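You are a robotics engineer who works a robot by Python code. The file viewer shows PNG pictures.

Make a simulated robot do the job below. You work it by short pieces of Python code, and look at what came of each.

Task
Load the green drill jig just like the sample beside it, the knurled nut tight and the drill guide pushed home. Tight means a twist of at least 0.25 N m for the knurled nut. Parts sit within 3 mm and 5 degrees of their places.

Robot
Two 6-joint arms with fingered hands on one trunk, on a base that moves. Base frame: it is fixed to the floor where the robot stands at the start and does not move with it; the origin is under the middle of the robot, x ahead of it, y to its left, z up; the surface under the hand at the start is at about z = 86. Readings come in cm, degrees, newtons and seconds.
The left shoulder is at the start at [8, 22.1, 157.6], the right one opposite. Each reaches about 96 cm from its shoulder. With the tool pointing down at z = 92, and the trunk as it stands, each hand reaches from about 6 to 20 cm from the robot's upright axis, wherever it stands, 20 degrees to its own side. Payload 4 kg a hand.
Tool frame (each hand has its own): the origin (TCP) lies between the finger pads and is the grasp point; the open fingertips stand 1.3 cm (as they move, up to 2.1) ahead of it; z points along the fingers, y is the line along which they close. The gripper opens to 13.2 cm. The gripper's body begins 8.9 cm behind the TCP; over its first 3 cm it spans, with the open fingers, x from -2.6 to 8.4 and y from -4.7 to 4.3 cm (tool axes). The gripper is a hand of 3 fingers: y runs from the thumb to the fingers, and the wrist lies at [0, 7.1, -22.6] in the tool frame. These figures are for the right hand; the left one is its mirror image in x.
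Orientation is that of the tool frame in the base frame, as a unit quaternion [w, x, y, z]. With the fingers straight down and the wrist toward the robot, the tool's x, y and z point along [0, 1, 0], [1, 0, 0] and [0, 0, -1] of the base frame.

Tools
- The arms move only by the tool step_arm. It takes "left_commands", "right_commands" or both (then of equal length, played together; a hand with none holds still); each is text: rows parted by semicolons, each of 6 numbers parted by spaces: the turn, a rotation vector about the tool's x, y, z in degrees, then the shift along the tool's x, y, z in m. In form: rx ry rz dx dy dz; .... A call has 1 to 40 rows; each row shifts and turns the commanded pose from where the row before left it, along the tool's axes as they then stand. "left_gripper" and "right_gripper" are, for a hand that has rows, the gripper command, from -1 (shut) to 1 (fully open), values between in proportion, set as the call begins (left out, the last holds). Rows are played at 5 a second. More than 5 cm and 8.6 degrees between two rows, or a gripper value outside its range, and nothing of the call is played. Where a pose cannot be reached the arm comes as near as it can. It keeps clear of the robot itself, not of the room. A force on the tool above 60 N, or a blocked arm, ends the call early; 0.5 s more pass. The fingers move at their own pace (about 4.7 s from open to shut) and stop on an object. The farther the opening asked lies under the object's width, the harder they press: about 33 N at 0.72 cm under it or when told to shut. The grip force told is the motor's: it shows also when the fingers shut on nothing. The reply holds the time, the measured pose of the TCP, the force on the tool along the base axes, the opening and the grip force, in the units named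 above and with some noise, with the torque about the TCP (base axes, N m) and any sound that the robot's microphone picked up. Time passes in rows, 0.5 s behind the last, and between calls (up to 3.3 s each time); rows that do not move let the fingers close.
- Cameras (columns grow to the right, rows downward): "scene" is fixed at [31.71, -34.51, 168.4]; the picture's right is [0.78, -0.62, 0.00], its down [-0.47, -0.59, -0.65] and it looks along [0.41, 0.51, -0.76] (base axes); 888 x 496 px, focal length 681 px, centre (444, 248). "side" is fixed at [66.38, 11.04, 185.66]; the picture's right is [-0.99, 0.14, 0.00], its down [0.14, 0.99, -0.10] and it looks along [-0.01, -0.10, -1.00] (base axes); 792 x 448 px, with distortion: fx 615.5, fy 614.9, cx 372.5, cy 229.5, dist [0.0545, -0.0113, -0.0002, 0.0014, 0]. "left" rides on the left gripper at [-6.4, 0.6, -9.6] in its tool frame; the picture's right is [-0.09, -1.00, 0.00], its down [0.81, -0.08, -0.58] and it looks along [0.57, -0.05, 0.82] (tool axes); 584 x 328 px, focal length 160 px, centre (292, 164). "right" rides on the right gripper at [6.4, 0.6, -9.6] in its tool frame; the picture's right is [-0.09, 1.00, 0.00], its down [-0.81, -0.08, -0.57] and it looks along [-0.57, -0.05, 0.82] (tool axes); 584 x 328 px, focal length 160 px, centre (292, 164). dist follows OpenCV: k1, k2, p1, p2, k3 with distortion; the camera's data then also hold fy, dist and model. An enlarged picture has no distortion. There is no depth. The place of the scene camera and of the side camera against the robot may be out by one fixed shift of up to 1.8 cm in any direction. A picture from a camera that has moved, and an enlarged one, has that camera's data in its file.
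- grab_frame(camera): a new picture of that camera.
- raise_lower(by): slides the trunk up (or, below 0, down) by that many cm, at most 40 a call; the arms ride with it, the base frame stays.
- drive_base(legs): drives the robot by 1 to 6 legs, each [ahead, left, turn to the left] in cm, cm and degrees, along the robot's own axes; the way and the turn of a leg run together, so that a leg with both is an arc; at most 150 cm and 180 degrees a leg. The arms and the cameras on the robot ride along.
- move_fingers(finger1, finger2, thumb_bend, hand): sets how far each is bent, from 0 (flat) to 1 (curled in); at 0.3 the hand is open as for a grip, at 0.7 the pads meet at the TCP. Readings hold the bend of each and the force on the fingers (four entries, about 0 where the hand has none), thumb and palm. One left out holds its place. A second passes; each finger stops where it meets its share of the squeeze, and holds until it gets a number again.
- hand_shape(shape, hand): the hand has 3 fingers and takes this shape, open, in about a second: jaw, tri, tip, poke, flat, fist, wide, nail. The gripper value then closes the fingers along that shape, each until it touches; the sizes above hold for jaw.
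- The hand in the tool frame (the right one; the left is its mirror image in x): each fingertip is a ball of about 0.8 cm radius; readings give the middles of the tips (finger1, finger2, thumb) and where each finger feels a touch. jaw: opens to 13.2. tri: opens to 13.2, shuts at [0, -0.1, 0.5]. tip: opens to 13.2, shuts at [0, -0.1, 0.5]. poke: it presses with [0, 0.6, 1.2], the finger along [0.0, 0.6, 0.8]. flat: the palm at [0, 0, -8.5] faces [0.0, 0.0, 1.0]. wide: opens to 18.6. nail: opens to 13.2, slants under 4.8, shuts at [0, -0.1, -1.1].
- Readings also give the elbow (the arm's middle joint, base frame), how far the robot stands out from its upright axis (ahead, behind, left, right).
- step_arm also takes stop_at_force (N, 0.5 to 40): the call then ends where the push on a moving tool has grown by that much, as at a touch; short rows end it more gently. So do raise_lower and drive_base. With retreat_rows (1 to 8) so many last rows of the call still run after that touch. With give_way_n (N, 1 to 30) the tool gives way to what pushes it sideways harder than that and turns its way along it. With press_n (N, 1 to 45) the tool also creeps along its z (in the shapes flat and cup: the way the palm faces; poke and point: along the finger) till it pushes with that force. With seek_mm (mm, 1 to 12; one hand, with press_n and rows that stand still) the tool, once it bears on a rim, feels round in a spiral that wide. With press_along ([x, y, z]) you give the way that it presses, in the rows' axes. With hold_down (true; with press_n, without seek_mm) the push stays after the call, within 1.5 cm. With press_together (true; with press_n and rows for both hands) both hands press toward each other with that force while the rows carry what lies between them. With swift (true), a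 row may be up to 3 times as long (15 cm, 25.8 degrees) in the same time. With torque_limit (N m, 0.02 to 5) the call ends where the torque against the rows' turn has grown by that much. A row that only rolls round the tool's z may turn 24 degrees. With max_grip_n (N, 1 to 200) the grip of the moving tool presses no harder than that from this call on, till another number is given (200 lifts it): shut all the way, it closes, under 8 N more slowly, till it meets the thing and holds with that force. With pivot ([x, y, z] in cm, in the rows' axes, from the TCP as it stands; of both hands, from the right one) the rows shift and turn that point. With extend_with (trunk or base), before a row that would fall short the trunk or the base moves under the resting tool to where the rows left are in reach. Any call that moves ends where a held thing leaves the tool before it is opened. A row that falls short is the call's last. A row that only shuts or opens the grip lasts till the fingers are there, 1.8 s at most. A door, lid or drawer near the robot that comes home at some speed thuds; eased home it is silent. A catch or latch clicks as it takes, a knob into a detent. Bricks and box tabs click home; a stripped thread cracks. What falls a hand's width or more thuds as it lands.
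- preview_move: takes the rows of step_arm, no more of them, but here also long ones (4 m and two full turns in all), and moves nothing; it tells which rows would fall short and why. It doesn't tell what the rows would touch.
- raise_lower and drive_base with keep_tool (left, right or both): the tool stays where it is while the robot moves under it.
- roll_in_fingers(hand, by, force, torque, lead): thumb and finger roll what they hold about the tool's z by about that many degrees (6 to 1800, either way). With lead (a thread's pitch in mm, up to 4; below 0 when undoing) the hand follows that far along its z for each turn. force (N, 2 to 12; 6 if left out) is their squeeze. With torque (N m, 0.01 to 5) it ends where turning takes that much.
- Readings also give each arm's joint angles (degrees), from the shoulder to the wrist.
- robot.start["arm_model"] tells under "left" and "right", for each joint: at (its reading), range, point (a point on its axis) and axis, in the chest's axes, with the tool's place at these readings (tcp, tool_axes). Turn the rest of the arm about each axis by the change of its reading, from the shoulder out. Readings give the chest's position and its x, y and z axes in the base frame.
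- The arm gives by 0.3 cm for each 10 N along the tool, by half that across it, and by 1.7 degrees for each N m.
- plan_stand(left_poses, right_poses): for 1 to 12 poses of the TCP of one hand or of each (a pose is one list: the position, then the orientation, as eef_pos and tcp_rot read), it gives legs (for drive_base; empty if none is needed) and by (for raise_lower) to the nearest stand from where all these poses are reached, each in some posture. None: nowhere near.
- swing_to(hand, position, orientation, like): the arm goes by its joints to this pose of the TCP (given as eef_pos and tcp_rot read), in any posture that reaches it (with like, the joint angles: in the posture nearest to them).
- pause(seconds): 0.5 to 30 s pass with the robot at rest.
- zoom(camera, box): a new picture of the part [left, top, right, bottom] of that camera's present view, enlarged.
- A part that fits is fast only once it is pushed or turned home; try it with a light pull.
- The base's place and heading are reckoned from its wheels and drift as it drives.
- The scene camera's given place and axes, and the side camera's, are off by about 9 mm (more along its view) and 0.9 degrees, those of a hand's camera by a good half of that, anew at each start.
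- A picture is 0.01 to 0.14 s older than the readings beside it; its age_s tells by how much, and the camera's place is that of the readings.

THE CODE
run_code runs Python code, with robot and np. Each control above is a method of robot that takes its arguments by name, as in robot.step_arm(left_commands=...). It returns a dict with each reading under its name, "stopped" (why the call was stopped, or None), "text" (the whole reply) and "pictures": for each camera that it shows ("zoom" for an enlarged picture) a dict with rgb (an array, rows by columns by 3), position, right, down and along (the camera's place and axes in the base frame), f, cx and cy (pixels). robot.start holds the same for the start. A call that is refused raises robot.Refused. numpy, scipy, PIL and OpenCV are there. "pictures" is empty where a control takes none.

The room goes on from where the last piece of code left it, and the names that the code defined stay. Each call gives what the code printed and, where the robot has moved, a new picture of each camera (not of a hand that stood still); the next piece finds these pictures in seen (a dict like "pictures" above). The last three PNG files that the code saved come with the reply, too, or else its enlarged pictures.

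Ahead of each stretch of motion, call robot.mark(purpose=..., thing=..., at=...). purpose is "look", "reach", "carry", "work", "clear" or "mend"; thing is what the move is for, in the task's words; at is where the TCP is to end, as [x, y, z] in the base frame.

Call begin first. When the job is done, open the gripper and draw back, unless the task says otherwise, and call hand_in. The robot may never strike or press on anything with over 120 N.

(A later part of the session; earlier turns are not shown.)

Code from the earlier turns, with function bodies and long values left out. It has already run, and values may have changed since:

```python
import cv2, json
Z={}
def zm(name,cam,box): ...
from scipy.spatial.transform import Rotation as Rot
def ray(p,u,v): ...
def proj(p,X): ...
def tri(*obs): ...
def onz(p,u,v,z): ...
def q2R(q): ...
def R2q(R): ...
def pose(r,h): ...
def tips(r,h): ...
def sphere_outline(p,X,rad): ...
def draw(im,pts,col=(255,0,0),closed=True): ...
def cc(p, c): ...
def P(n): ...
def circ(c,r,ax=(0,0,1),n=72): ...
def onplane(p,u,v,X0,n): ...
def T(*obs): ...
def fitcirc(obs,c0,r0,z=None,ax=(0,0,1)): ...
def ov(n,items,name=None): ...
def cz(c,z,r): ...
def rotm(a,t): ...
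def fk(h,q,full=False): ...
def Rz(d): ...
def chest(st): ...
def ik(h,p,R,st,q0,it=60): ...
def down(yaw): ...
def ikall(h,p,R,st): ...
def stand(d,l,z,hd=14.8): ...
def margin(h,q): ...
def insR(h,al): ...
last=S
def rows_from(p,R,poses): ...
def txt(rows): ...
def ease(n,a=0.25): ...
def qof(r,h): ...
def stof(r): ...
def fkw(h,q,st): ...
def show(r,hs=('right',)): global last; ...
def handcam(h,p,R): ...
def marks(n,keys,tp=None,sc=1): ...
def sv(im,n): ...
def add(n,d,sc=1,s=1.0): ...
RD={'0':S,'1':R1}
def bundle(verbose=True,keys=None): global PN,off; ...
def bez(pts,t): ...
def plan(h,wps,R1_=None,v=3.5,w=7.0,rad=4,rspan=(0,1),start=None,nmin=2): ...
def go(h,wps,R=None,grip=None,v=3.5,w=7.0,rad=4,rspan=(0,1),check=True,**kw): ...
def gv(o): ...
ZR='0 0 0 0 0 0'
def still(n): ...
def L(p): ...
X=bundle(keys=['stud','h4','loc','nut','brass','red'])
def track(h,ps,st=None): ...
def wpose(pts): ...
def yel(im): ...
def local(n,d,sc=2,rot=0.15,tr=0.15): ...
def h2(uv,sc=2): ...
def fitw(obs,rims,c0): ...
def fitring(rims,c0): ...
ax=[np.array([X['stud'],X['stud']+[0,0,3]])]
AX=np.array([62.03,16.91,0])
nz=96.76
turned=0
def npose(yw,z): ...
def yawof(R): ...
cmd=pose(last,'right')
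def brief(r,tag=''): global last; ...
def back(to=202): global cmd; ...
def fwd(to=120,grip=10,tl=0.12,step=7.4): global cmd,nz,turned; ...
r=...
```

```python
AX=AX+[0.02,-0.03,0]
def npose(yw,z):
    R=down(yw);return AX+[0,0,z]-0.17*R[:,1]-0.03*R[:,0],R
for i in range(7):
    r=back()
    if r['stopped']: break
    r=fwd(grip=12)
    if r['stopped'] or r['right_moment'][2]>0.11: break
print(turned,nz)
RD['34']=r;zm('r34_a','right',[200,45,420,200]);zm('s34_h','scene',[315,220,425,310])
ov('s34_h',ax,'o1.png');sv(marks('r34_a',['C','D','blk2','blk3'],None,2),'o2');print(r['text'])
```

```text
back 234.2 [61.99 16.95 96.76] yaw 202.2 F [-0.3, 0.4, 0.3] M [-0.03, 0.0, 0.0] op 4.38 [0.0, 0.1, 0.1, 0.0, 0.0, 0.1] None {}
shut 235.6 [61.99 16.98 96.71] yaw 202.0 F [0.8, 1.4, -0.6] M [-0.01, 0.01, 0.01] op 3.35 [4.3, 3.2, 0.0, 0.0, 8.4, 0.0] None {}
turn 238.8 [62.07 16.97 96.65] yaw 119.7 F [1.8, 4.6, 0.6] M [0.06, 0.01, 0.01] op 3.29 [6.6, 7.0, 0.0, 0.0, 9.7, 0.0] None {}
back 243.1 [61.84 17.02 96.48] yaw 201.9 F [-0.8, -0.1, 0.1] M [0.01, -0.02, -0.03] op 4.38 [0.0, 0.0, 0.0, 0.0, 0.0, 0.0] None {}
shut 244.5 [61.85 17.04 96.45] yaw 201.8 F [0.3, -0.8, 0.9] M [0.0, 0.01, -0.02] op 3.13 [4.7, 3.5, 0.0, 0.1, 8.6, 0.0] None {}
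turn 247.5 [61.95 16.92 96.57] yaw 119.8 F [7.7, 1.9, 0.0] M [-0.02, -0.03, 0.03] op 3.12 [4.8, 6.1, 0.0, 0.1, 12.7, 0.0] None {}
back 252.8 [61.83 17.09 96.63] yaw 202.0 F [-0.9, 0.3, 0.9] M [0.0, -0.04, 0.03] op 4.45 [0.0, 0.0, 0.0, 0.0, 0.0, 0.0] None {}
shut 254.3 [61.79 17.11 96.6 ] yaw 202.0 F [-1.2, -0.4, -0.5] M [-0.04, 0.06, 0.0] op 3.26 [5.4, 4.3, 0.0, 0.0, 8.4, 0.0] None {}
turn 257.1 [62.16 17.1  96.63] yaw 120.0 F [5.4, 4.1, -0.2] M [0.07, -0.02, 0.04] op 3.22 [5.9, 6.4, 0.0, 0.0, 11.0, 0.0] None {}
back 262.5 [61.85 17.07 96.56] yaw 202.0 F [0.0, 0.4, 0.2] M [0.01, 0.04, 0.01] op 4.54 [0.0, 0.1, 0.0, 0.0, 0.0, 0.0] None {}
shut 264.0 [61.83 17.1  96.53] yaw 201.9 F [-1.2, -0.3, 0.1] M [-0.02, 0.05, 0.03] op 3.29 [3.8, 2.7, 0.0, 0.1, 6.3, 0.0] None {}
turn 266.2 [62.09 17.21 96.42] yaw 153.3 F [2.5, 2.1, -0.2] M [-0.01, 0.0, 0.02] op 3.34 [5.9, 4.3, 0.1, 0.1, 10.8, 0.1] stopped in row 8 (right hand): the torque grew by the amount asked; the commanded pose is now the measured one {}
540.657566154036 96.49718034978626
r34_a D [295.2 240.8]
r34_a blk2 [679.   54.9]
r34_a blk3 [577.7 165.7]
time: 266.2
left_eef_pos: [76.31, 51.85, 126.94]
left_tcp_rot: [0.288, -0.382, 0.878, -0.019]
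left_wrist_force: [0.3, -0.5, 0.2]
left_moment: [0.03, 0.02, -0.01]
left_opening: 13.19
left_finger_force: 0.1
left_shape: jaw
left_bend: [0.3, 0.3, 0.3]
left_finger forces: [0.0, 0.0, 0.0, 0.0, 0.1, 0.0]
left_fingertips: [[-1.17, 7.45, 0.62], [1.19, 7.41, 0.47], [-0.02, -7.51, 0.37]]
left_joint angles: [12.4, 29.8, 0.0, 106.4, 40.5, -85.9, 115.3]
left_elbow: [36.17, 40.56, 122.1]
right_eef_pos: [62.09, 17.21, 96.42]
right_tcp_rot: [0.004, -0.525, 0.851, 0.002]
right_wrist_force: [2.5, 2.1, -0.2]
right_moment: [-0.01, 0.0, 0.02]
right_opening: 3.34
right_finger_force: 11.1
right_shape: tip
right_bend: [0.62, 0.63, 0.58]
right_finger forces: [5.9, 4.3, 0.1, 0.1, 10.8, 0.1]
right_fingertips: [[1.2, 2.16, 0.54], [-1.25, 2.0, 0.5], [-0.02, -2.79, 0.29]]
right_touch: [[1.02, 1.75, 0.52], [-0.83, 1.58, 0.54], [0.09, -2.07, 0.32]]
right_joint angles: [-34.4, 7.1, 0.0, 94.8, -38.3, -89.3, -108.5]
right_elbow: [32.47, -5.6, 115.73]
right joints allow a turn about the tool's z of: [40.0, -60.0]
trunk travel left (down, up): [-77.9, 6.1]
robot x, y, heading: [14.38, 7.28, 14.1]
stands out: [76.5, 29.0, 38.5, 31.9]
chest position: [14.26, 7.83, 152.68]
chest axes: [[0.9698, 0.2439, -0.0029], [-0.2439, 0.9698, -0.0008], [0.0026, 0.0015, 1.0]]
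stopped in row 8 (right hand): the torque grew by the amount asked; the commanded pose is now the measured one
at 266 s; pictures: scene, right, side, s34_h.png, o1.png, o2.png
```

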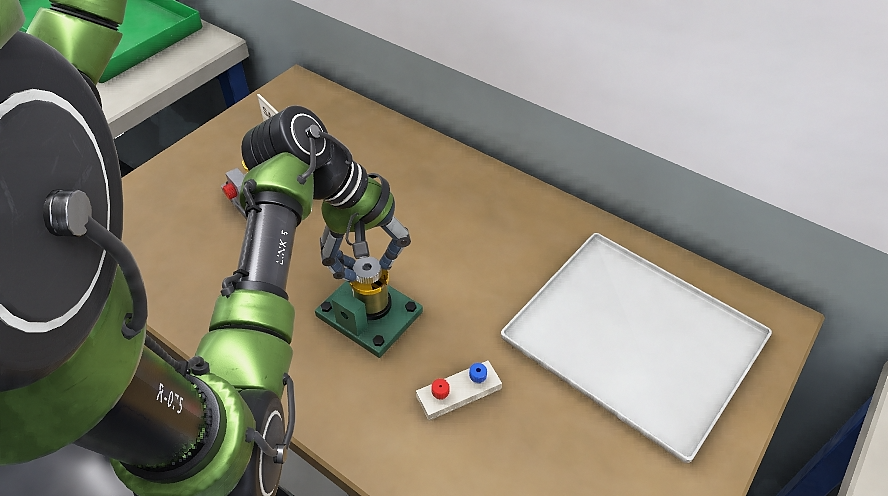

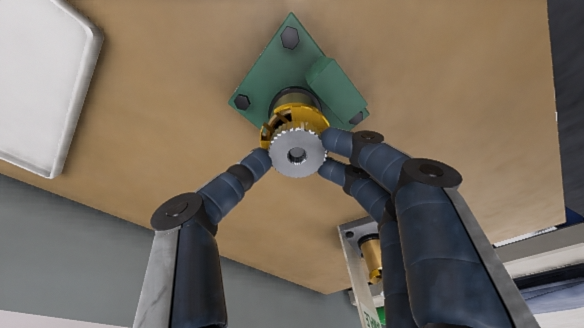

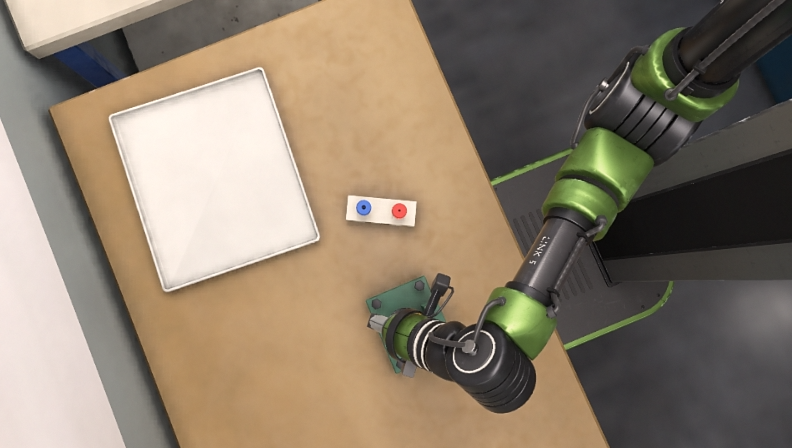

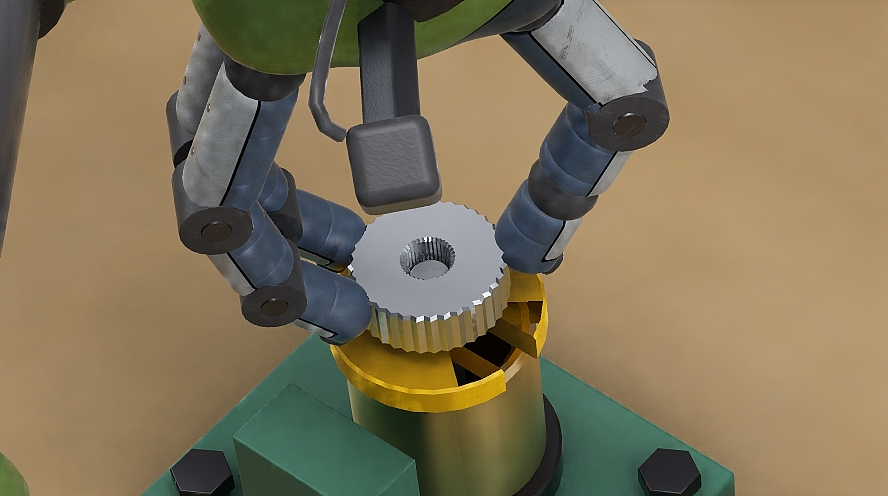

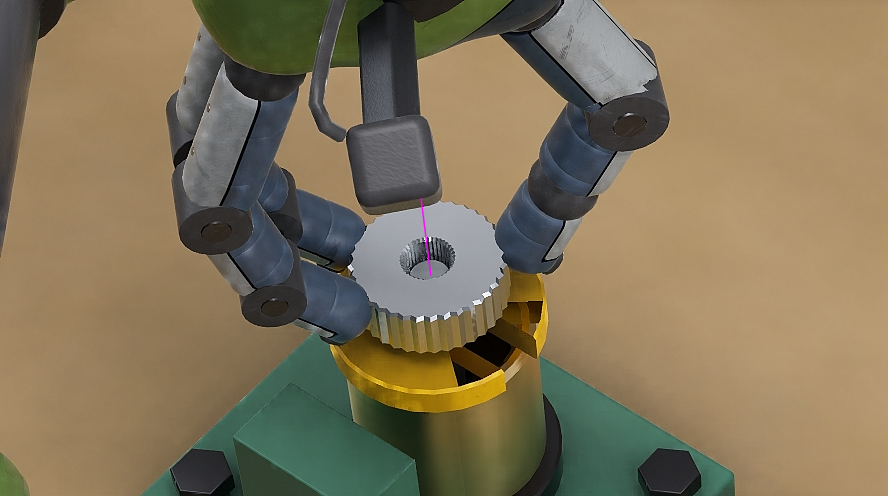

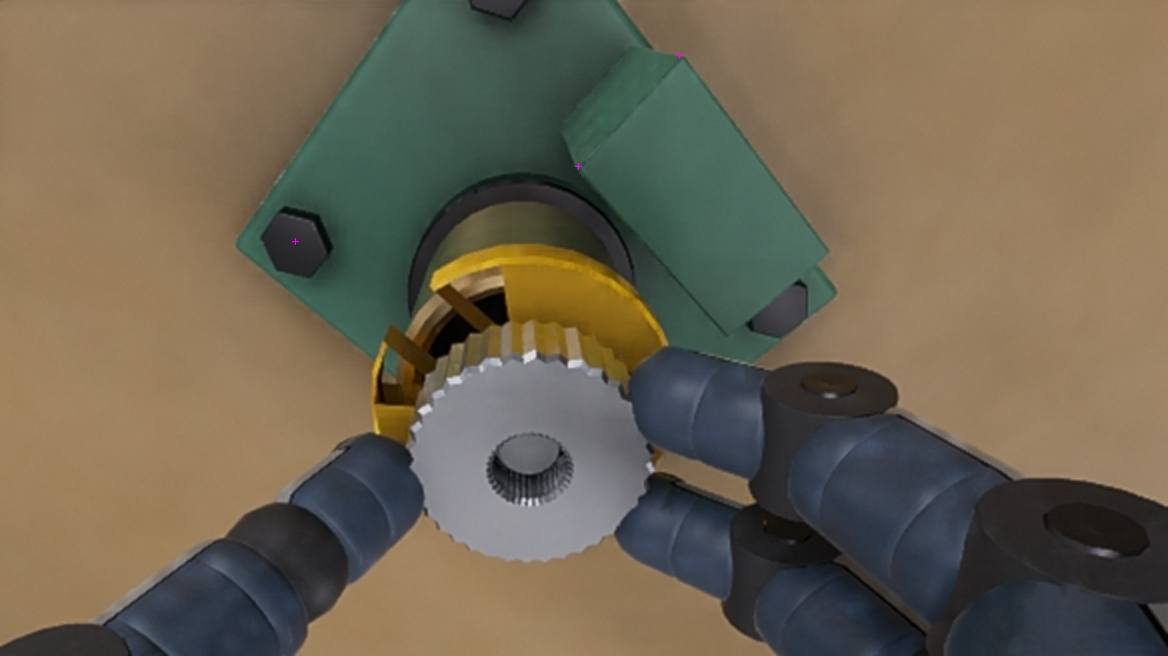

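```python
pr=local('r34_a',dict(D=(294,243),blk2=(683,57),blk3=(580,168),blk1=(828,252),blk4=(726,335)))
nt=tri((pr,*h2((530,469))),(P('s34_h'),427.5,258));print(nt)
# tool pose implied by the corrected camera
p,R=pose(last,'right');pt=p+(pr['position']-P('r34_a')['position']);print(pt,'nut in tool',R.T@(nt[0]-pt))
pr9=local('r29_a',dict(C=(690,36),D=(381,97),blk2=(803,210),blk3=(693,230)));p9,R9=pose(RD['29'],'right');print('at first grip',R9.T@(np.array([61.939,17.025,98.489])-(p9+pr9['position']-P('r29_a')['position'])))
```

```text
r34_a [-0.012 -0.081  0.088  0.004  0.106 -0.127] 2.46
(array([61.879, 16.81 , 96.515]), array([0.006, 0.006]))
[62.094 17.192 96.301] nut in tool [ 0.436  0.02  -0.218]
r29_a [-0.009 -0.05   0.162  0.019  0.086 -0.008] 1.13
at first grip [ 0.002  0.323 -0.389]
at 266 s; pictures: none, as the robot has not moved
```

```python
p,R=pose(last,'right');nin=R.T@(nt[0]-pt);axr=p+R@nin   # nut top in reading coordinates
want=np.array([0.0,0.22,-0.33]);y0=yawof(R)
def tp(yw): R_=down(yw);return axr-R_@want,R_
ps_=[(p,R),(p,R)];dp=p-tp(y0)[0];dr=Rot.from_matrix(R@tp(y0)[1].T).as_rotvec()
for s in ease(5):
    p_,R_=tp(y0+(180-y0)*s);ps_.append((p_+dp*(1-s),Rot.from_rotvec(dr*(1-s)).as_matrix()@R_))
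r=brief(robot.step_arm(right_commands=txt(rows_from(p,R,ps_)),right_gripper=gv(4.5)),'back')
r=brief(robot.step_arm(right_commands=still(8),right_gripper=-1,max_grip_n=30),'shut');print(r['right_touch'],r['right_fingertips'])
RD['35']=r;zm('r35_a','right',[200,45,420,200]);zm('s35_h','scene',[315,220,425,310])
ps_=[tp(180-1.2*(i+1)) for i in range(30)]
r=brief(robot.step_arm(right_commands=txt(rows_from(*tp(180),ps_)),torque_limit=0.38),'turn');print(r['right_touch'],r['right_fingertips'])
RD['36']=r;zm('r36_a','right',[200,45,420,200]);zm('s36_h','scene',[315,220,425,310])
sv(np.hstack([Z['s35_h']['rgb'][100:,200:700],Z['s36_h']['rgb'][100:,200:700]]),'o1');sv(cv2.resize(np.hstack([Z['r35_a']['rgb'][:,130:430],Z['r36_a']['rgb'][:,130:430]]),None,fx=2,fy=2,interpolation=cv2.INTER_CUBIC),'o2');print(r['text'][-300:])
```

```text
back 268.9 [61.93 16.72 96.38] yaw 180.2 F [0.6, 0.8, -0.8] M [-0.01, 0.02, -0.01] op 4.54 [0.1, 0.0, 0.0, 0.1, 0.1, 0.0] None {}
shut 271.5 [61.92 16.77 96.31] yaw 180.2 F [1.4, -0.6, 0.6] M [-0.01, 0.08, -0.09] op 3.33 [14.0, 14.9, 0.0, 0.2, 28.3, 0.0] None {}
[[1.03, 1.47, 0.56], [-0.83, 1.76, 0.46], [-0.16, -2.02, 0.37]] [[1.15, 1.99, 0.57], [-1.2, 2.2, 0.55], [0.01, -2.61, 0.31]]
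turn 278.5 [61.9  16.64 96.37] yaw 153.9 F [-1.6, -0.9, 0.0] M [0.03, 0.09, 0.22] op 3.28 [16.2, 15.1, 0.0, 0.0, 27.6, 0.1] stopped in row 25 (right hand): the torque grew by the amount asked; the commanded pose is now the measured one {}
[[0.87, 1.53, 0.5], [-0.88, 1.78, 0.51], [0.05, -2.05, 0.32]] [[1.22, 1.96, 0.49], [-1.2, 2.2, 0.55], [-0.03, -2.51, 0.33]]
ding: [14.38, 7.29, 14.1]
stands out: [76.6, 29.0, 38.5, 31.9]
chest position: [14.2, 7.79, 152.69]
chest axes: [[0.9698, 0.244, -0.0024], [-0.244, 0.9698, -0.0007], [0.0022, 0.0012, 1.0]]
stopped in row 25 (right hand): the torque grew by the amount asked; the commanded pose is now the measured one
at 278 s; pictures: scene, right, side, s36_h.png, o1.png, o2.png
```

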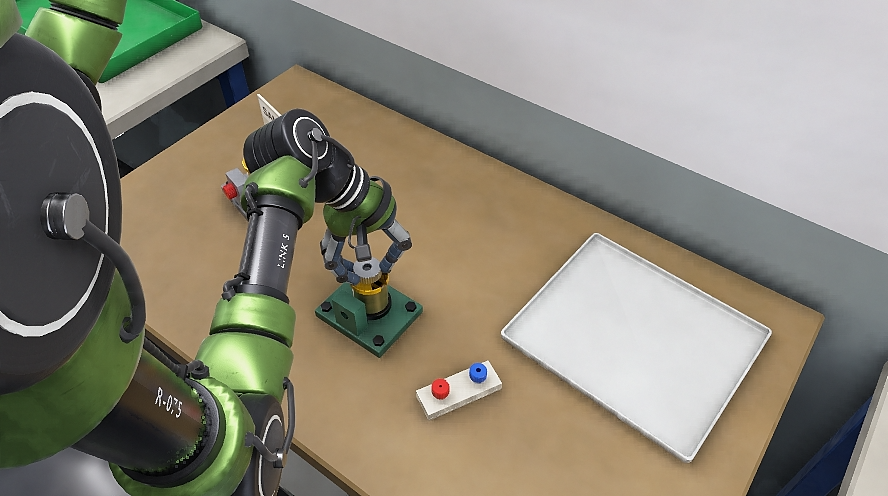

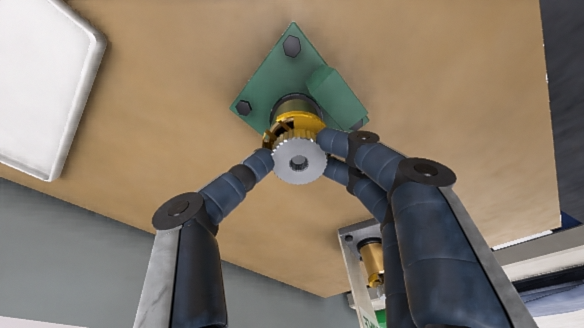

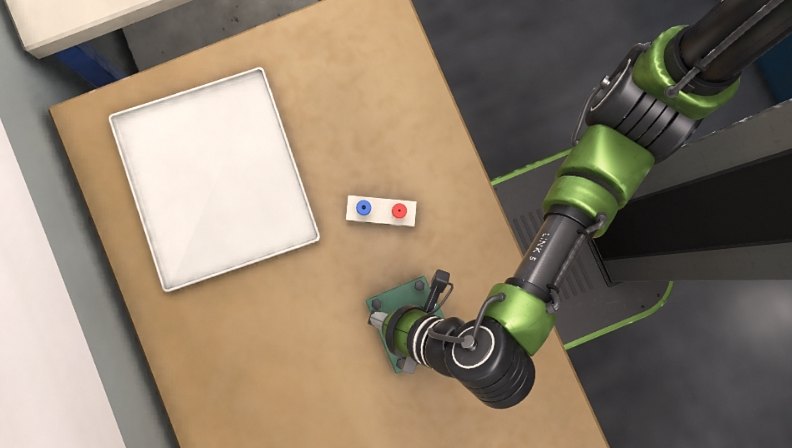

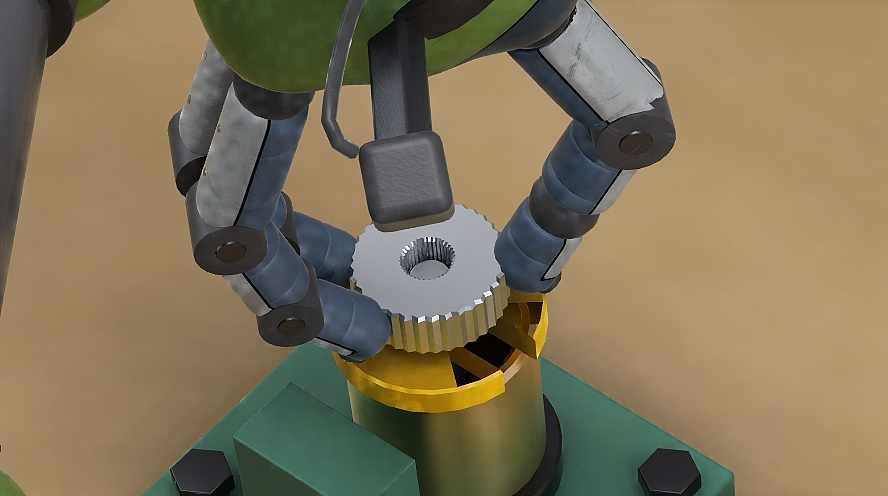

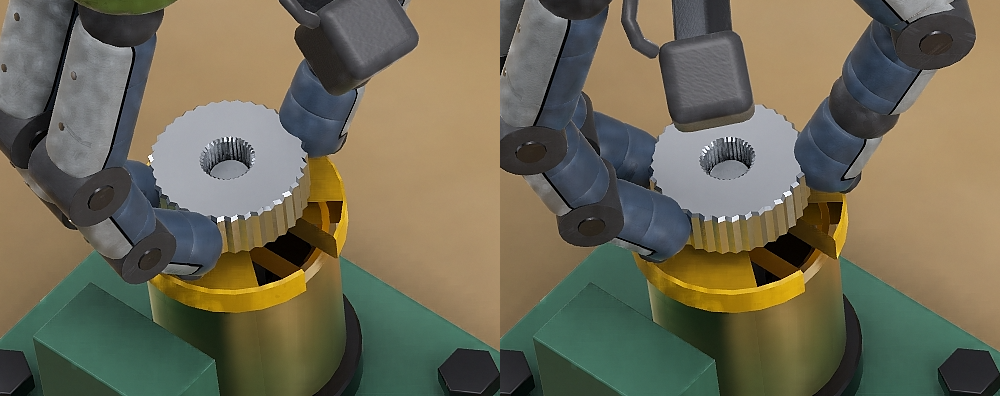

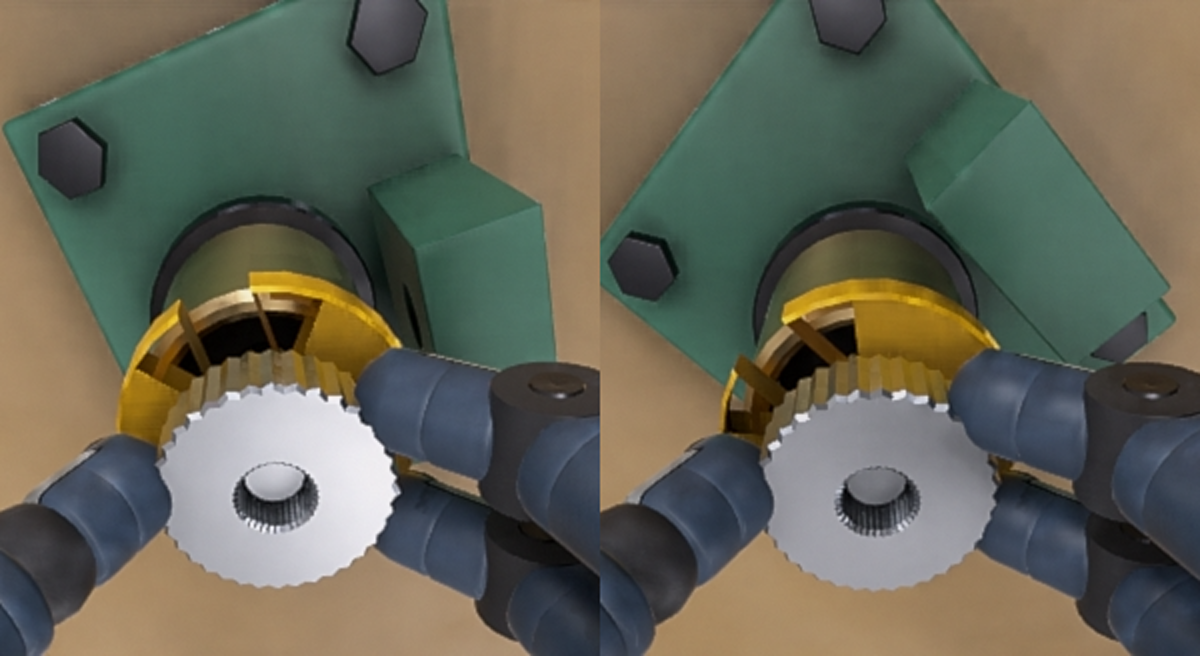

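```python
y0=yawof(pose(last,'right')[1]);ps_=[tp(y0-1.3*(i+1)) for i in range(12)]
r=brief(robot.step_arm(right_commands=txt(rows_from(*tp(y0),ps_)),torque_limit=0.28),'turn');print(r['right_touch'],r['right_fingertips']);print(r['text'][-200:])
RD['37']=r;zm('r37_a','right',[200,45,420,200]);zm('s37_h','scene',[315,220,425,310])
sv(np.hstack([Z['s36_h']['rgb'][100:,200:700],Z['s37_h']['rgb'][100:,200:700]]),'o1');sv(cv2.resize(np.hstack([Z['r36_a']['rgb'][:,130:430],Z['r37_a']['rgb'][:,130:430]]),None,fx=2,fy=2,interpolation=cv2.INTER_CUBIC),'o2')
```

```text
turn 282.9 [61.86 16.6  96.32] yaw 144.5 F [-1.9, -0.4, -0.2] M [0.04, 0.01, 0.39] op 3.25 [16.8, 15.9, 0.0, 0.1, 28.9, 0.0] stopped in row 9 (right hand): the torque grew by the amount asked; the commanded pose is now the measured one {}
[[0.85, 1.53, 0.5], [-0.89, 1.85, 0.5], [-0.06, -1.97, 0.35]] [[1.22, 1.96, 0.49], [-1.2, 2.2, 0.55], [-0.01, -2.64, 0.34]]

chest axes: [[0.9698, 0.244, -0.0024], [-0.244, 0.9698, -0.0006], [0.0022, 0.0012, 1.0]]
stopped in row 9 (right hand): the torque grew by the amount asked; the commanded pose is now the measured one
at 283 s; pictures: scene, right, side, s37_h.png, o1.png, o2.png
```

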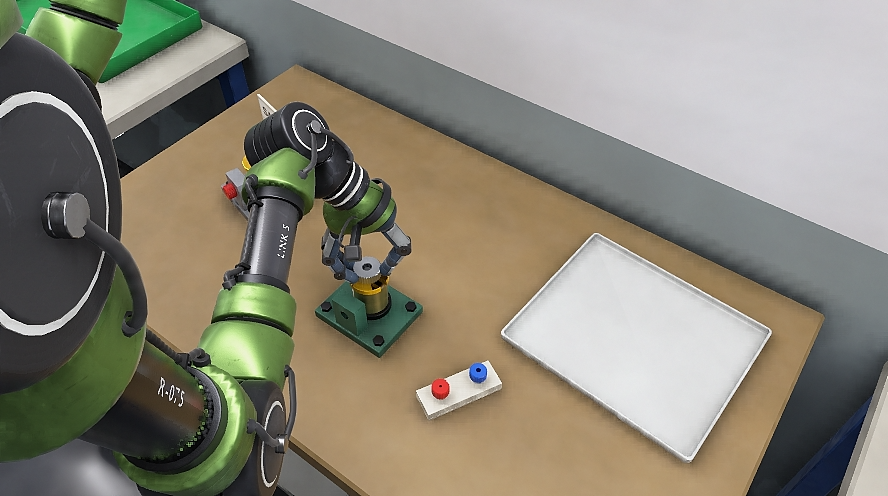

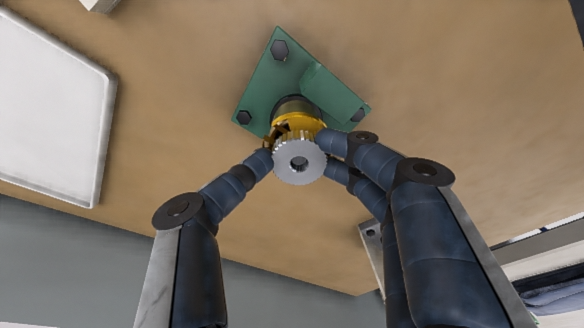

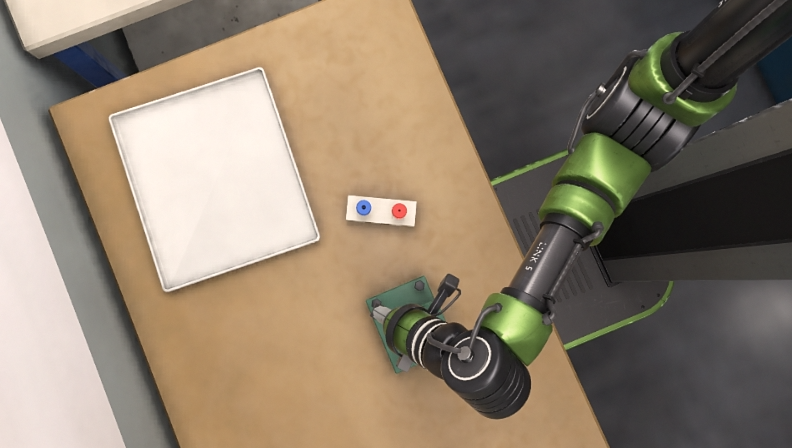

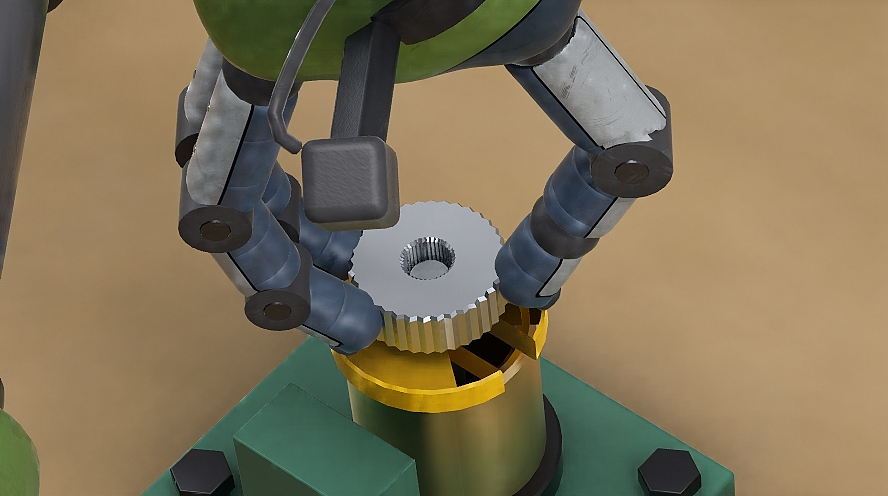

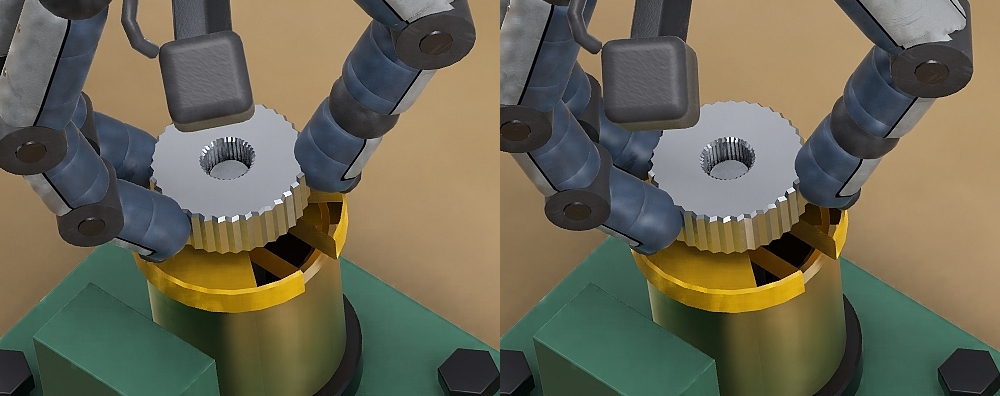

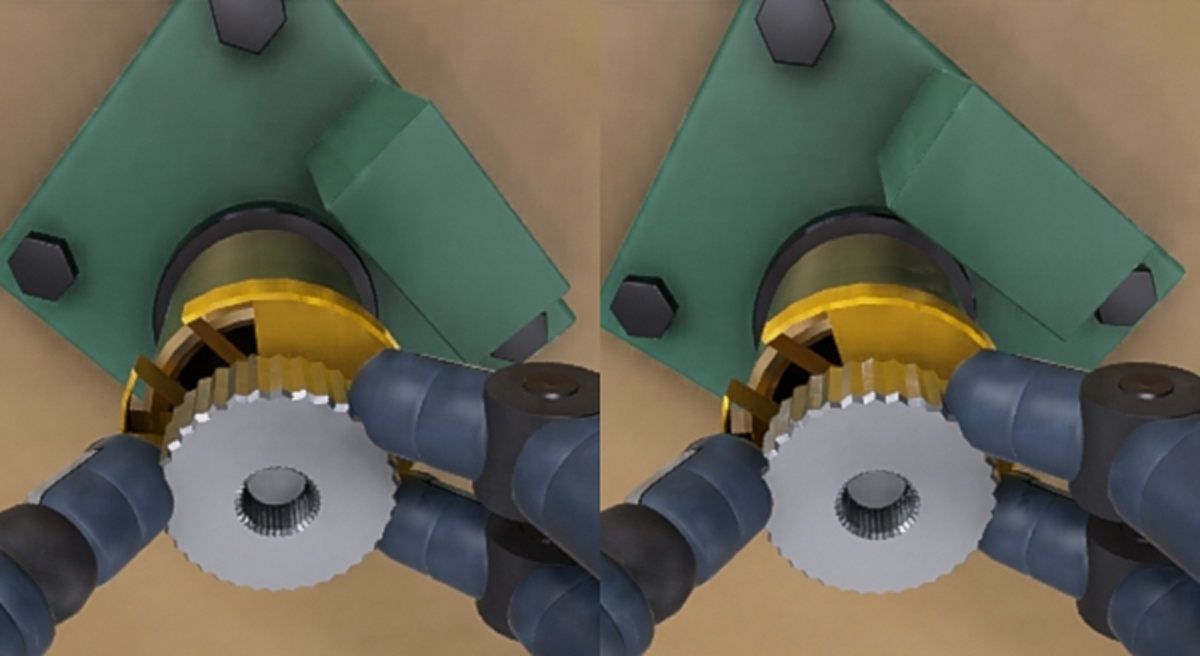

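```python
ja=np.radians(14.65);jx=np.array([np.cos(ja),np.sin(ja),0]);jy=np.array([-np.sin(ja),np.cos(ja),0]);J=np.array([jx,jy,[0,0,1]])
face=(X['blk1']+X['blk2'])/2
hc,e=fitcirc([('s_hole',[(297,250),(306,238),(356,288),(347,301),(336,253),(316,286)])],face-[0,0,2.1],0.7,z=face@jx,ax=jx);print('hole',hc,e,J@(hc[:3]-X['stud']),J@(face-X['stud']))
o_,d_=ray(P('s_hole'),326.5,269.5);t=((X['stud']-o_)@jy)/(d_@jy);print('on mid plane',o_+t*d_,J@(o_+t*d_-X['stud']))
st=stof(last);AL=12
Rins=insR('left',AL);Rpk=rotm(jy,np.radians(90))@Rins
hole=hc[:3]
for z in (152.7,158):
    s_=[*st[:3],z]
    print(z,'pick',ik('left',[*X['red'][:2],89.9],Rpk,s_,[-41,26,59,41,-70,128]))
    for b in (5,3,1): print('  ins',b,ik('left',hole-b*jx,Rins,s_,[-65,-21,88,68,25,39]))
def segd(a,b,c,d):
    t=np.linspace(0,1,60)[:,None];A=a+(b-a)*t;B=c+(d-c)*t;return np.linalg.norm(A[:,None]-B[None],axis=2).min()
def armpts(h,q,st):
    c,Rc=chest(st);p,R,pts,_=fk(h,q,True);return [c+Rc@v for v in (pts[1],pts[2],pts[4],p)]
cs=P('s_all')['position']
for tp_,yw in (([66,-28,99],165),([68,-32,99],160),([64,-32,99],160),([66,-24,99],165)):
    q,e=ik('right',tp_,down(yw),st,qof(last,'right'));a=armpts('right',q,st);c=handcam('right',np.array(tp_,float),down(yw))
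    print(tp_,q.round(),round(e,2),'hole ray',[segd(cs,hole,a[i],a[i+1]).round(1) for i in range(3)],'red ray',[segd(cs,X['red'],a[i],a[i+1]).round(1) for i in range(3)],proj(c,hole),proj(c,X['red']))
```

```text
hole [56.624 15.511 91.071  0.795] 0.1042229032460339 [-5.431  0.086 -4.764] [-5.431  0.047 -2.604]
on mid plane [56.581 15.411 91.231] [-5.498 -0.    -4.604]
152.7 pick (array([-41.331,  25.499,  56.171,  40.144, -65.575, 124.436]), np.float64(0.0005974862415976881))
  ins 5 (array([-65.526, -17.973,  78.42 ,  54.787,  31.202,  51.855]), np.float64(6.997267386584667e-05))
  ins 3 (array([-60.484, -16.758,  77.518,  47.868,  27.574,  56.95 ]), np.float64(7.99674076168705e-05))
  ins 1 (array([-55.886, -15.328,  76.415,  40.176,  24.542,  63.018]), np.float64(0.0010234470951117462))
158 pick (array([-41.347,  30.466,  38.49 ,  44.953, -56.17 , 114.615]), np.float64(0.0020419800197596046))
  ins 5 (array([-65.57 , -11.767,  61.945,  43.535,  37.984,  65.507]), np.float64(0.008130236879255496))
  ins 3 (array([-60.526, -10.499,  60.828,  36.447,  35.377,  70.322]), np.float64(0.0002044815583772915))
  ins 1 (array([-55.927,  -9.012,  59.487,  29.276,  33.33 ,  75.455]), np.float64(0.0006981809817429965))
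[66, -28, 99] [  38.   -3.  110.    6.  -68. -172.] 6.65 hole ray [np.float64(14.5), np.float64(14.2), np.float64(23.6)] red ray [np.float64(18.7), np.float64(6.6), np.float64(15.3)] [388.18  267.858] [363.916 230.352]
[68, -32, 99] [  41.    2.  105.    5.  -67. -172.] 6.0 hole ray [np.float64(13.3), np.float64(15.2), np.float64(27.4)] red ray [np.float64(17.0), np.float64(7.9), np.float64(19.2)] [414.287 268.825] [388.716 234.302]
[64, -32, 99] [  44.   -3.  110.    7.  -68. -172.] 7.15 hole ray [np.float64(14.5), np.float64(15.6), np.float64(25.1)] red ray [np.float64(18.6), np.float64(8.7), np.float64(16.8)] [397.19  271.766] [368.914 238.832]
[66, -24, 99] [  32.   -5.  113.    2.  -68. -172.] 4.21 hole ray [np.float64(15.0), np.float64(12.5), np.float64(20.6)] red ray [np.float64(19.2), np.float64(4.4), np.float64(12.5)] [387.82  260.736] [361.723 218.79 ]
at 283 s; pictures: none, as the robot has not moved
```

```python
pR,RR=pose(last,'right');pL,RL=pose(last,'left')
ballc=np.array([*X['red'][:2],X['red'][2]-0.58]);pgL=ballc-0.46*Rpk[:,2]-0.22*Rpk[:,1]
n=24
psR=plan('right',[pR+[0,0,5.5],[68,-28,100]],down(135),v=9,w=20,rad=2.5,rspan=(0.2,1),nmin=n-6);psR+=[psR[-1]]*6
psL=plan('left',[pgL+[1.5,4,15],pgL+[0,0,3.0]],Rpk,v=9,w=20,rad=8,rspan=(0,0.9),nmin=n)
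oR=track('right',psR);oL=track('left',psL)
dm=[]
for a,b in zip(oR,oL):
    A=armpts('right',a[:6],st);B=armpts('left',b[:6],st);dm.append(min(segd(A[i],A[i+1],B[j],B[j+1]) for i in range(3) for j in range(3)))
print(np.round(dm));print(np.array([p for p,_ in psL])[::2].round(1).tolist())
lc=txt(rows_from(pL,RL,psL));rc=txt(rows_from(pR,RR,psR));pv=robot.preview_move(left_commands=lc,right_commands=rc);print(pv['text'])
assert 'every row is in reach' in pv['text'] and min(dm)>17
robot.mark(purpose='clear',thing='knurled nut',at=L(pR+[0,0,5]))
r=show(robot.step_arm(right_commands=ZR,right_gripper=gv(6.5)))
assert r['right_opening']>5
robot.mark(purpose='reach',thing='red drill guide',at=L(pgL))
r=show(robot.step_arm(left_commands=lc,right_commands=rc,left_gripper=gv(3.8)),('left','right'))
RD['38']=r;zm('l38_a','left',[190,60,400,210]);zm('s38_h','scene',[385,320,505,420]);zm('s38_j','scene',[300,245,440,365])
sv(marks('l38_a',['red','blue','r1','r2','r3','r4'],tips(r,'left'),2),'o1');sv(marks('s38_h',['red'],tips(r,'left')),'o2');print(pgL)
```

```text
min [ -33.7   -5.    93.1  -39.9 -100.  -152.5    0. ] max [  31.4    9.3  115.   -18.3  -72.8 -103.     0. ]
min [-41.4  17.7  62.5  32.  -93.5 115.4   0. ] max [ 11.5  29.7 111.6  39.9 -69.8 137.6   0. ]
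[28. 27. 26. 28. 30. 32. 33. 32. 32. 32. 33. 33. 33. 33. 33. 32. 31. 30. 29. 28. 28. 29. 29. 29.]
[[76.1, 51.1, 126.6], [75.3, 48.2, 125.3], [73.8, 43.2, 123.1], [72.1, 37.2, 120.4], [70.3, 31.1, 117.6], [68.5, 25.0, 114.9], [66.8, 19.0, 112.2], [65.0, 12.9, 109.4], [63.3, 6.9, 106.5], [61.8, 2.1, 101.9], [61.0, -0.0, 96.7], [60.6, -1.1, 93.6]]
every row is in reach
left fingertips at the last pose, as now bent (base frame): [[59.8, 6.1, 92.0], [57.5, 5.5, 92.5], [62.4, -8.6, 92.4]]
right fingertips at the last pose, as now bent (base frame): [[65.4, -27.5, 99.5], [66.9, -25.6, 99.5], [69.4, -29.8, 99.7]]
t 284.1 stopped None chest [14.23, 7.82, 152.69] [14.38, 7.29, 14.1]
right [61.88 16.63 96.31] yaw 143.8 z [-0.009 -0.    -1.   ] F [-0.5, 0.1, -0.2] M [-0.03, 0.03, 0.0] open 6.49 grip 0.1 [0.0, 0.1, 0.0, 0.1, 0.1, 0.0] 
  tips [[1.25, 3.95, 0.6], [-1.23, 4.04, 0.48], [-0.02, -4.22, 0.38]] q [ -34.4    8.5   92.7  -39.7  -95.3 -101.3]
{'left_mean force': [-0.13, -0.07, 0.05], 'right_mean force': [-0.53, -0.16, -0.32], "right joints allow a turn about the tool's z of": [30.0, -70.0]}
t 290.2 stopped None chest [14.28, 7.42, 152.6] [14.38, 7.29, 14.1]
left [60.56 -1.38 92.76] yaw 104.5 z [-0.2   -0.05  -0.979] F [0.3, 0.5, -1.0] M [0.01, 0.01, -0.01] open 3.88 grip 0.0 [0.1, 0.1, 0.0, 0.0, 0.1, 0.1] 
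  tips [[-1.21, 2.69, 0.49], [1.2, 2.73, 0.58], [0.02, -2.86, 0.49]] q [-41.6  23.9  64.4  38.1 -70.3 129. ]
right [ 67.62 -27.82  99.78] yaw 134.4 z [-0.     0.006 -1.   ] F [-0.8, 0.1, -0.2] M [0.01, 0.01, 0.03] open 6.48 grip 0.1 [0.0, 0.1, 0.0, 0.0, 0.1, 0.0] 
  tips [[1.16, 4.14, 0.58], [-1.23, 4.04, 0.48], [0.0, -4.14, 0.38]] q [  31.4   -0.7  109.3  -18.2  -73.1 -151.9]
{"left joints allow a turn about the tool's z of": [70.0, -30.0], "right joints allow a turn about the tool's z of": [70.0, -10.0]}
l38_a red [584.8 317.9]
l38_a blue [792.7  63.9]
l38_a r1 [454.  297.3]
l38_a r2 [592.3 370. ]
l38_a tip [446.2 321.7]
l38_a tip [446.4 437.5]
l38_a tip [754.9 411. ]
s38_h red [421.9 328.1]
s38_h tip [374.6 209.2]
s38_h tip [318.3 263.9]
s38_h tip [519.9 348.5]
[60.555 -1.325 89.855]
at 290 s; pictures: scene, right, left, side, s38_j.png, o1.png, o2.png
```

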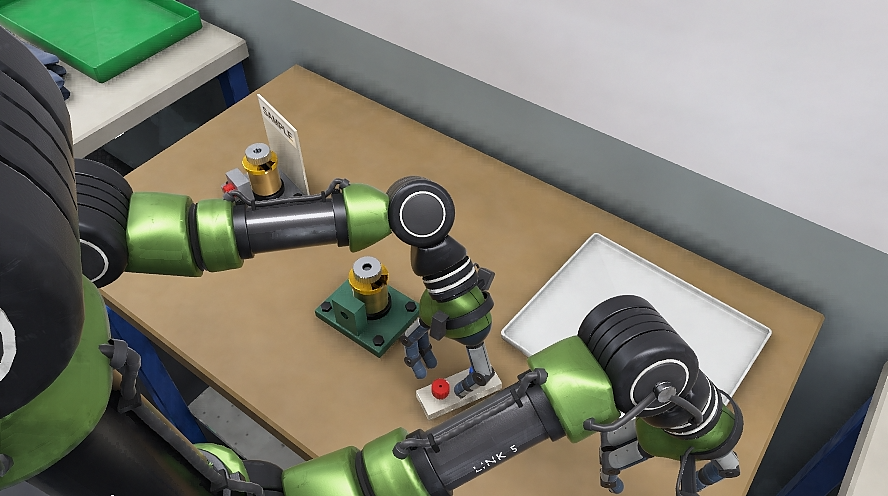

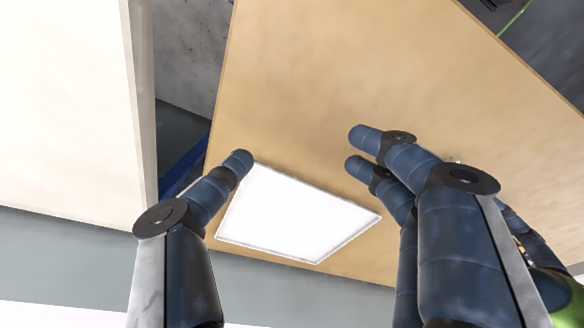

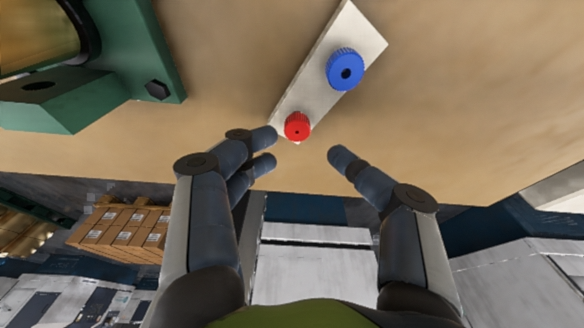

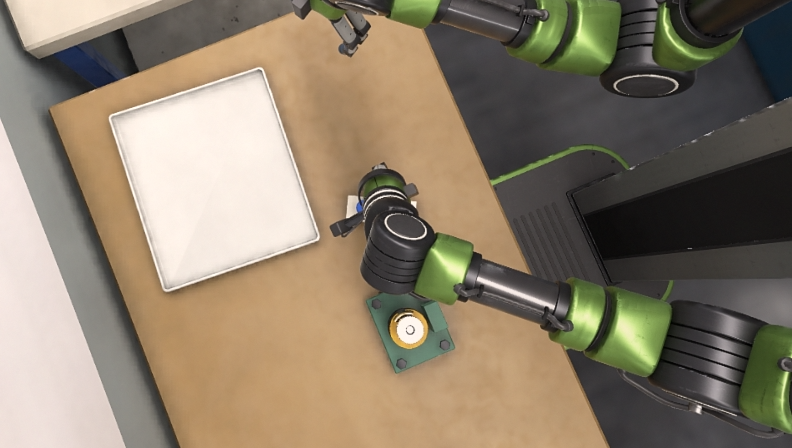

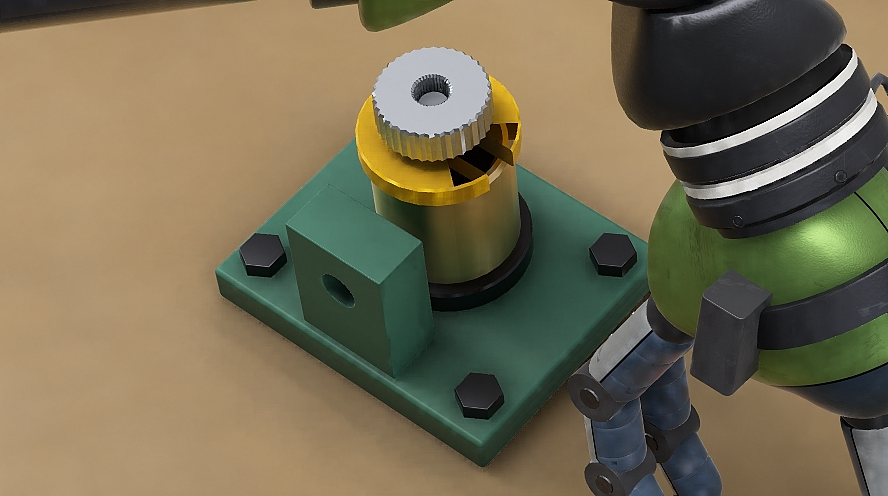

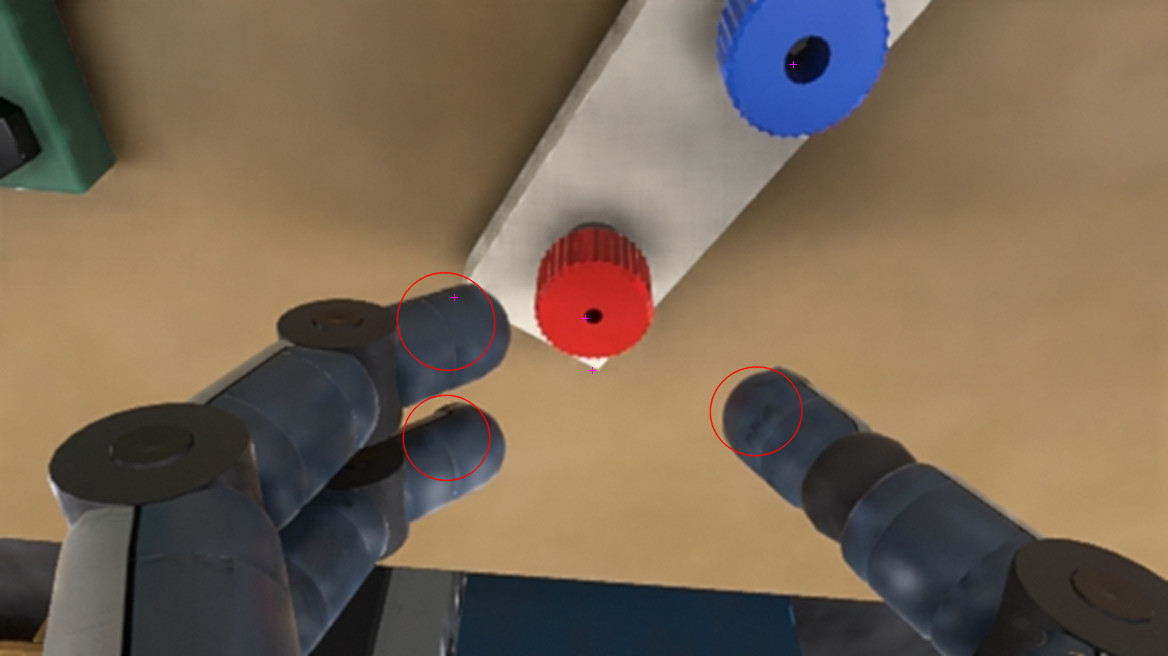

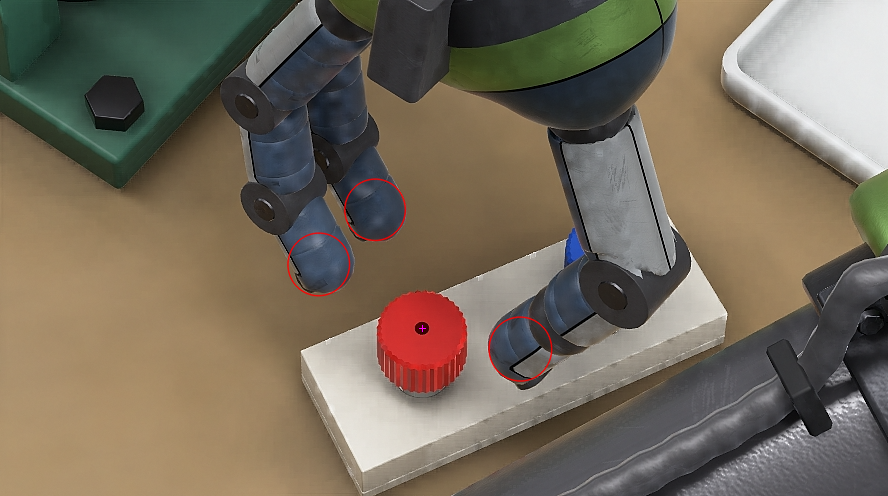

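```python
pl=local('l38_a',dict(red=(593,316),blue=(807,60),r2=(597,370),r1=(468,283)) if False else dict(red=(593,316),blue=(807,60),r2=(597,370)))
tt=tips(last,'left');est=[]
for Y,a,b in zip(tt,[(463,332),(462,447),(769,416)],[(377,210),(323,262),(521,350)]):
    t=tri((pl,*h2(a)),(P('s38_h'),*b));print(J@(t[0]-Y),t[1]);est.append(t[0]-Y)
print(np.mean(est,0))
```

```text
l38_a [-0.154  0.004  0.123 -0.015  0.048 -0.068] 1.07
[-0.078 -0.155  0.201] [0.014 0.014]
[ 0.006 -0.175  0.242] [0.017 0.017]
[-0.051 -0.071  0.072] [0.001 0.001]
[-0.006 -0.139  0.172]
at 290 s; pictures: none, as the robot has not moved
```

```python
tg=pgL-0.7*np.mean(est,0)-[0,0,0.04]
r=go('left',[tg],None,v=1.0)
r=show(robot.step_arm(left_commands=still(7),left_gripper=-1,max_grip_n=12),('left',))
RD['39']=r;zm('l39_a','left',[220,100,380,210]);zm('s39_h','scene',[390,340,500,420])
sv(marks('l39_a',['red'],None,2),'o1');sv(marks('s39_h',['red']),'o2')
```

```text
t 291.4 stopped None chest [14.3, 7.41, 152.6] [14.38, 7.29, 14.1]
left [60.6  -1.27 89.66] yaw 104.7 z [-0.198 -0.05  -0.979] F [-0.5, -1.0, 0.2] M [-0.01, 0.02, -0.02] open 3.88 grip 0.1 [0.0, 0.1, 0.0, 0.0, 0.1, 0.0] 
  tips [[-1.21, 2.69, 0.49], [1.2, 2.73, 0.58], [0.02, -2.86, 0.49]] q [-41.3  24.7  57.7  39.5 -65.9 124.9]
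{"left joints allow a turn about the tool's z of": [50.0, -30.0]}
t 293.9 stopped None chest [14.3, 7.41, 152.6] [14.38, 7.29, 14.1]
left [60.56 -1.27 89.63] yaw 104.6 z [-0.2   -0.05  -0.979] F [0.8, -0.3, -0.2] M [0.01, 0.01, -0.01] open 1.56 grip 7.7 [4.8, 3.7, 0.0, 0.0, 7.9, 0.0] 
  tips [[-1.22, 1.76, 0.44], [1.19, 1.51, 0.51], [-0.02, -1.62, 0.45]] q [-41.4  24.7  57.7  39.6 -65.9 124.9]
{'left_mean force': [-0.11, -0.14, -0.01], 'left_touch': [[-0.76, 1.13, 0.58], [0.66, 1.14, 0.4], [-0.13, -0.97, 0.43]], 'right_mean force': [-0.04, 0.18, -0.04], "left joints allow a turn about the tool's z of": [50.0, -30.0]}
l39_a red [568.6 357.6]
s39_h red [416.4 286.1]
at 294 s; pictures: scene, left, side, s39_h.png, o1.png, o2.png
```

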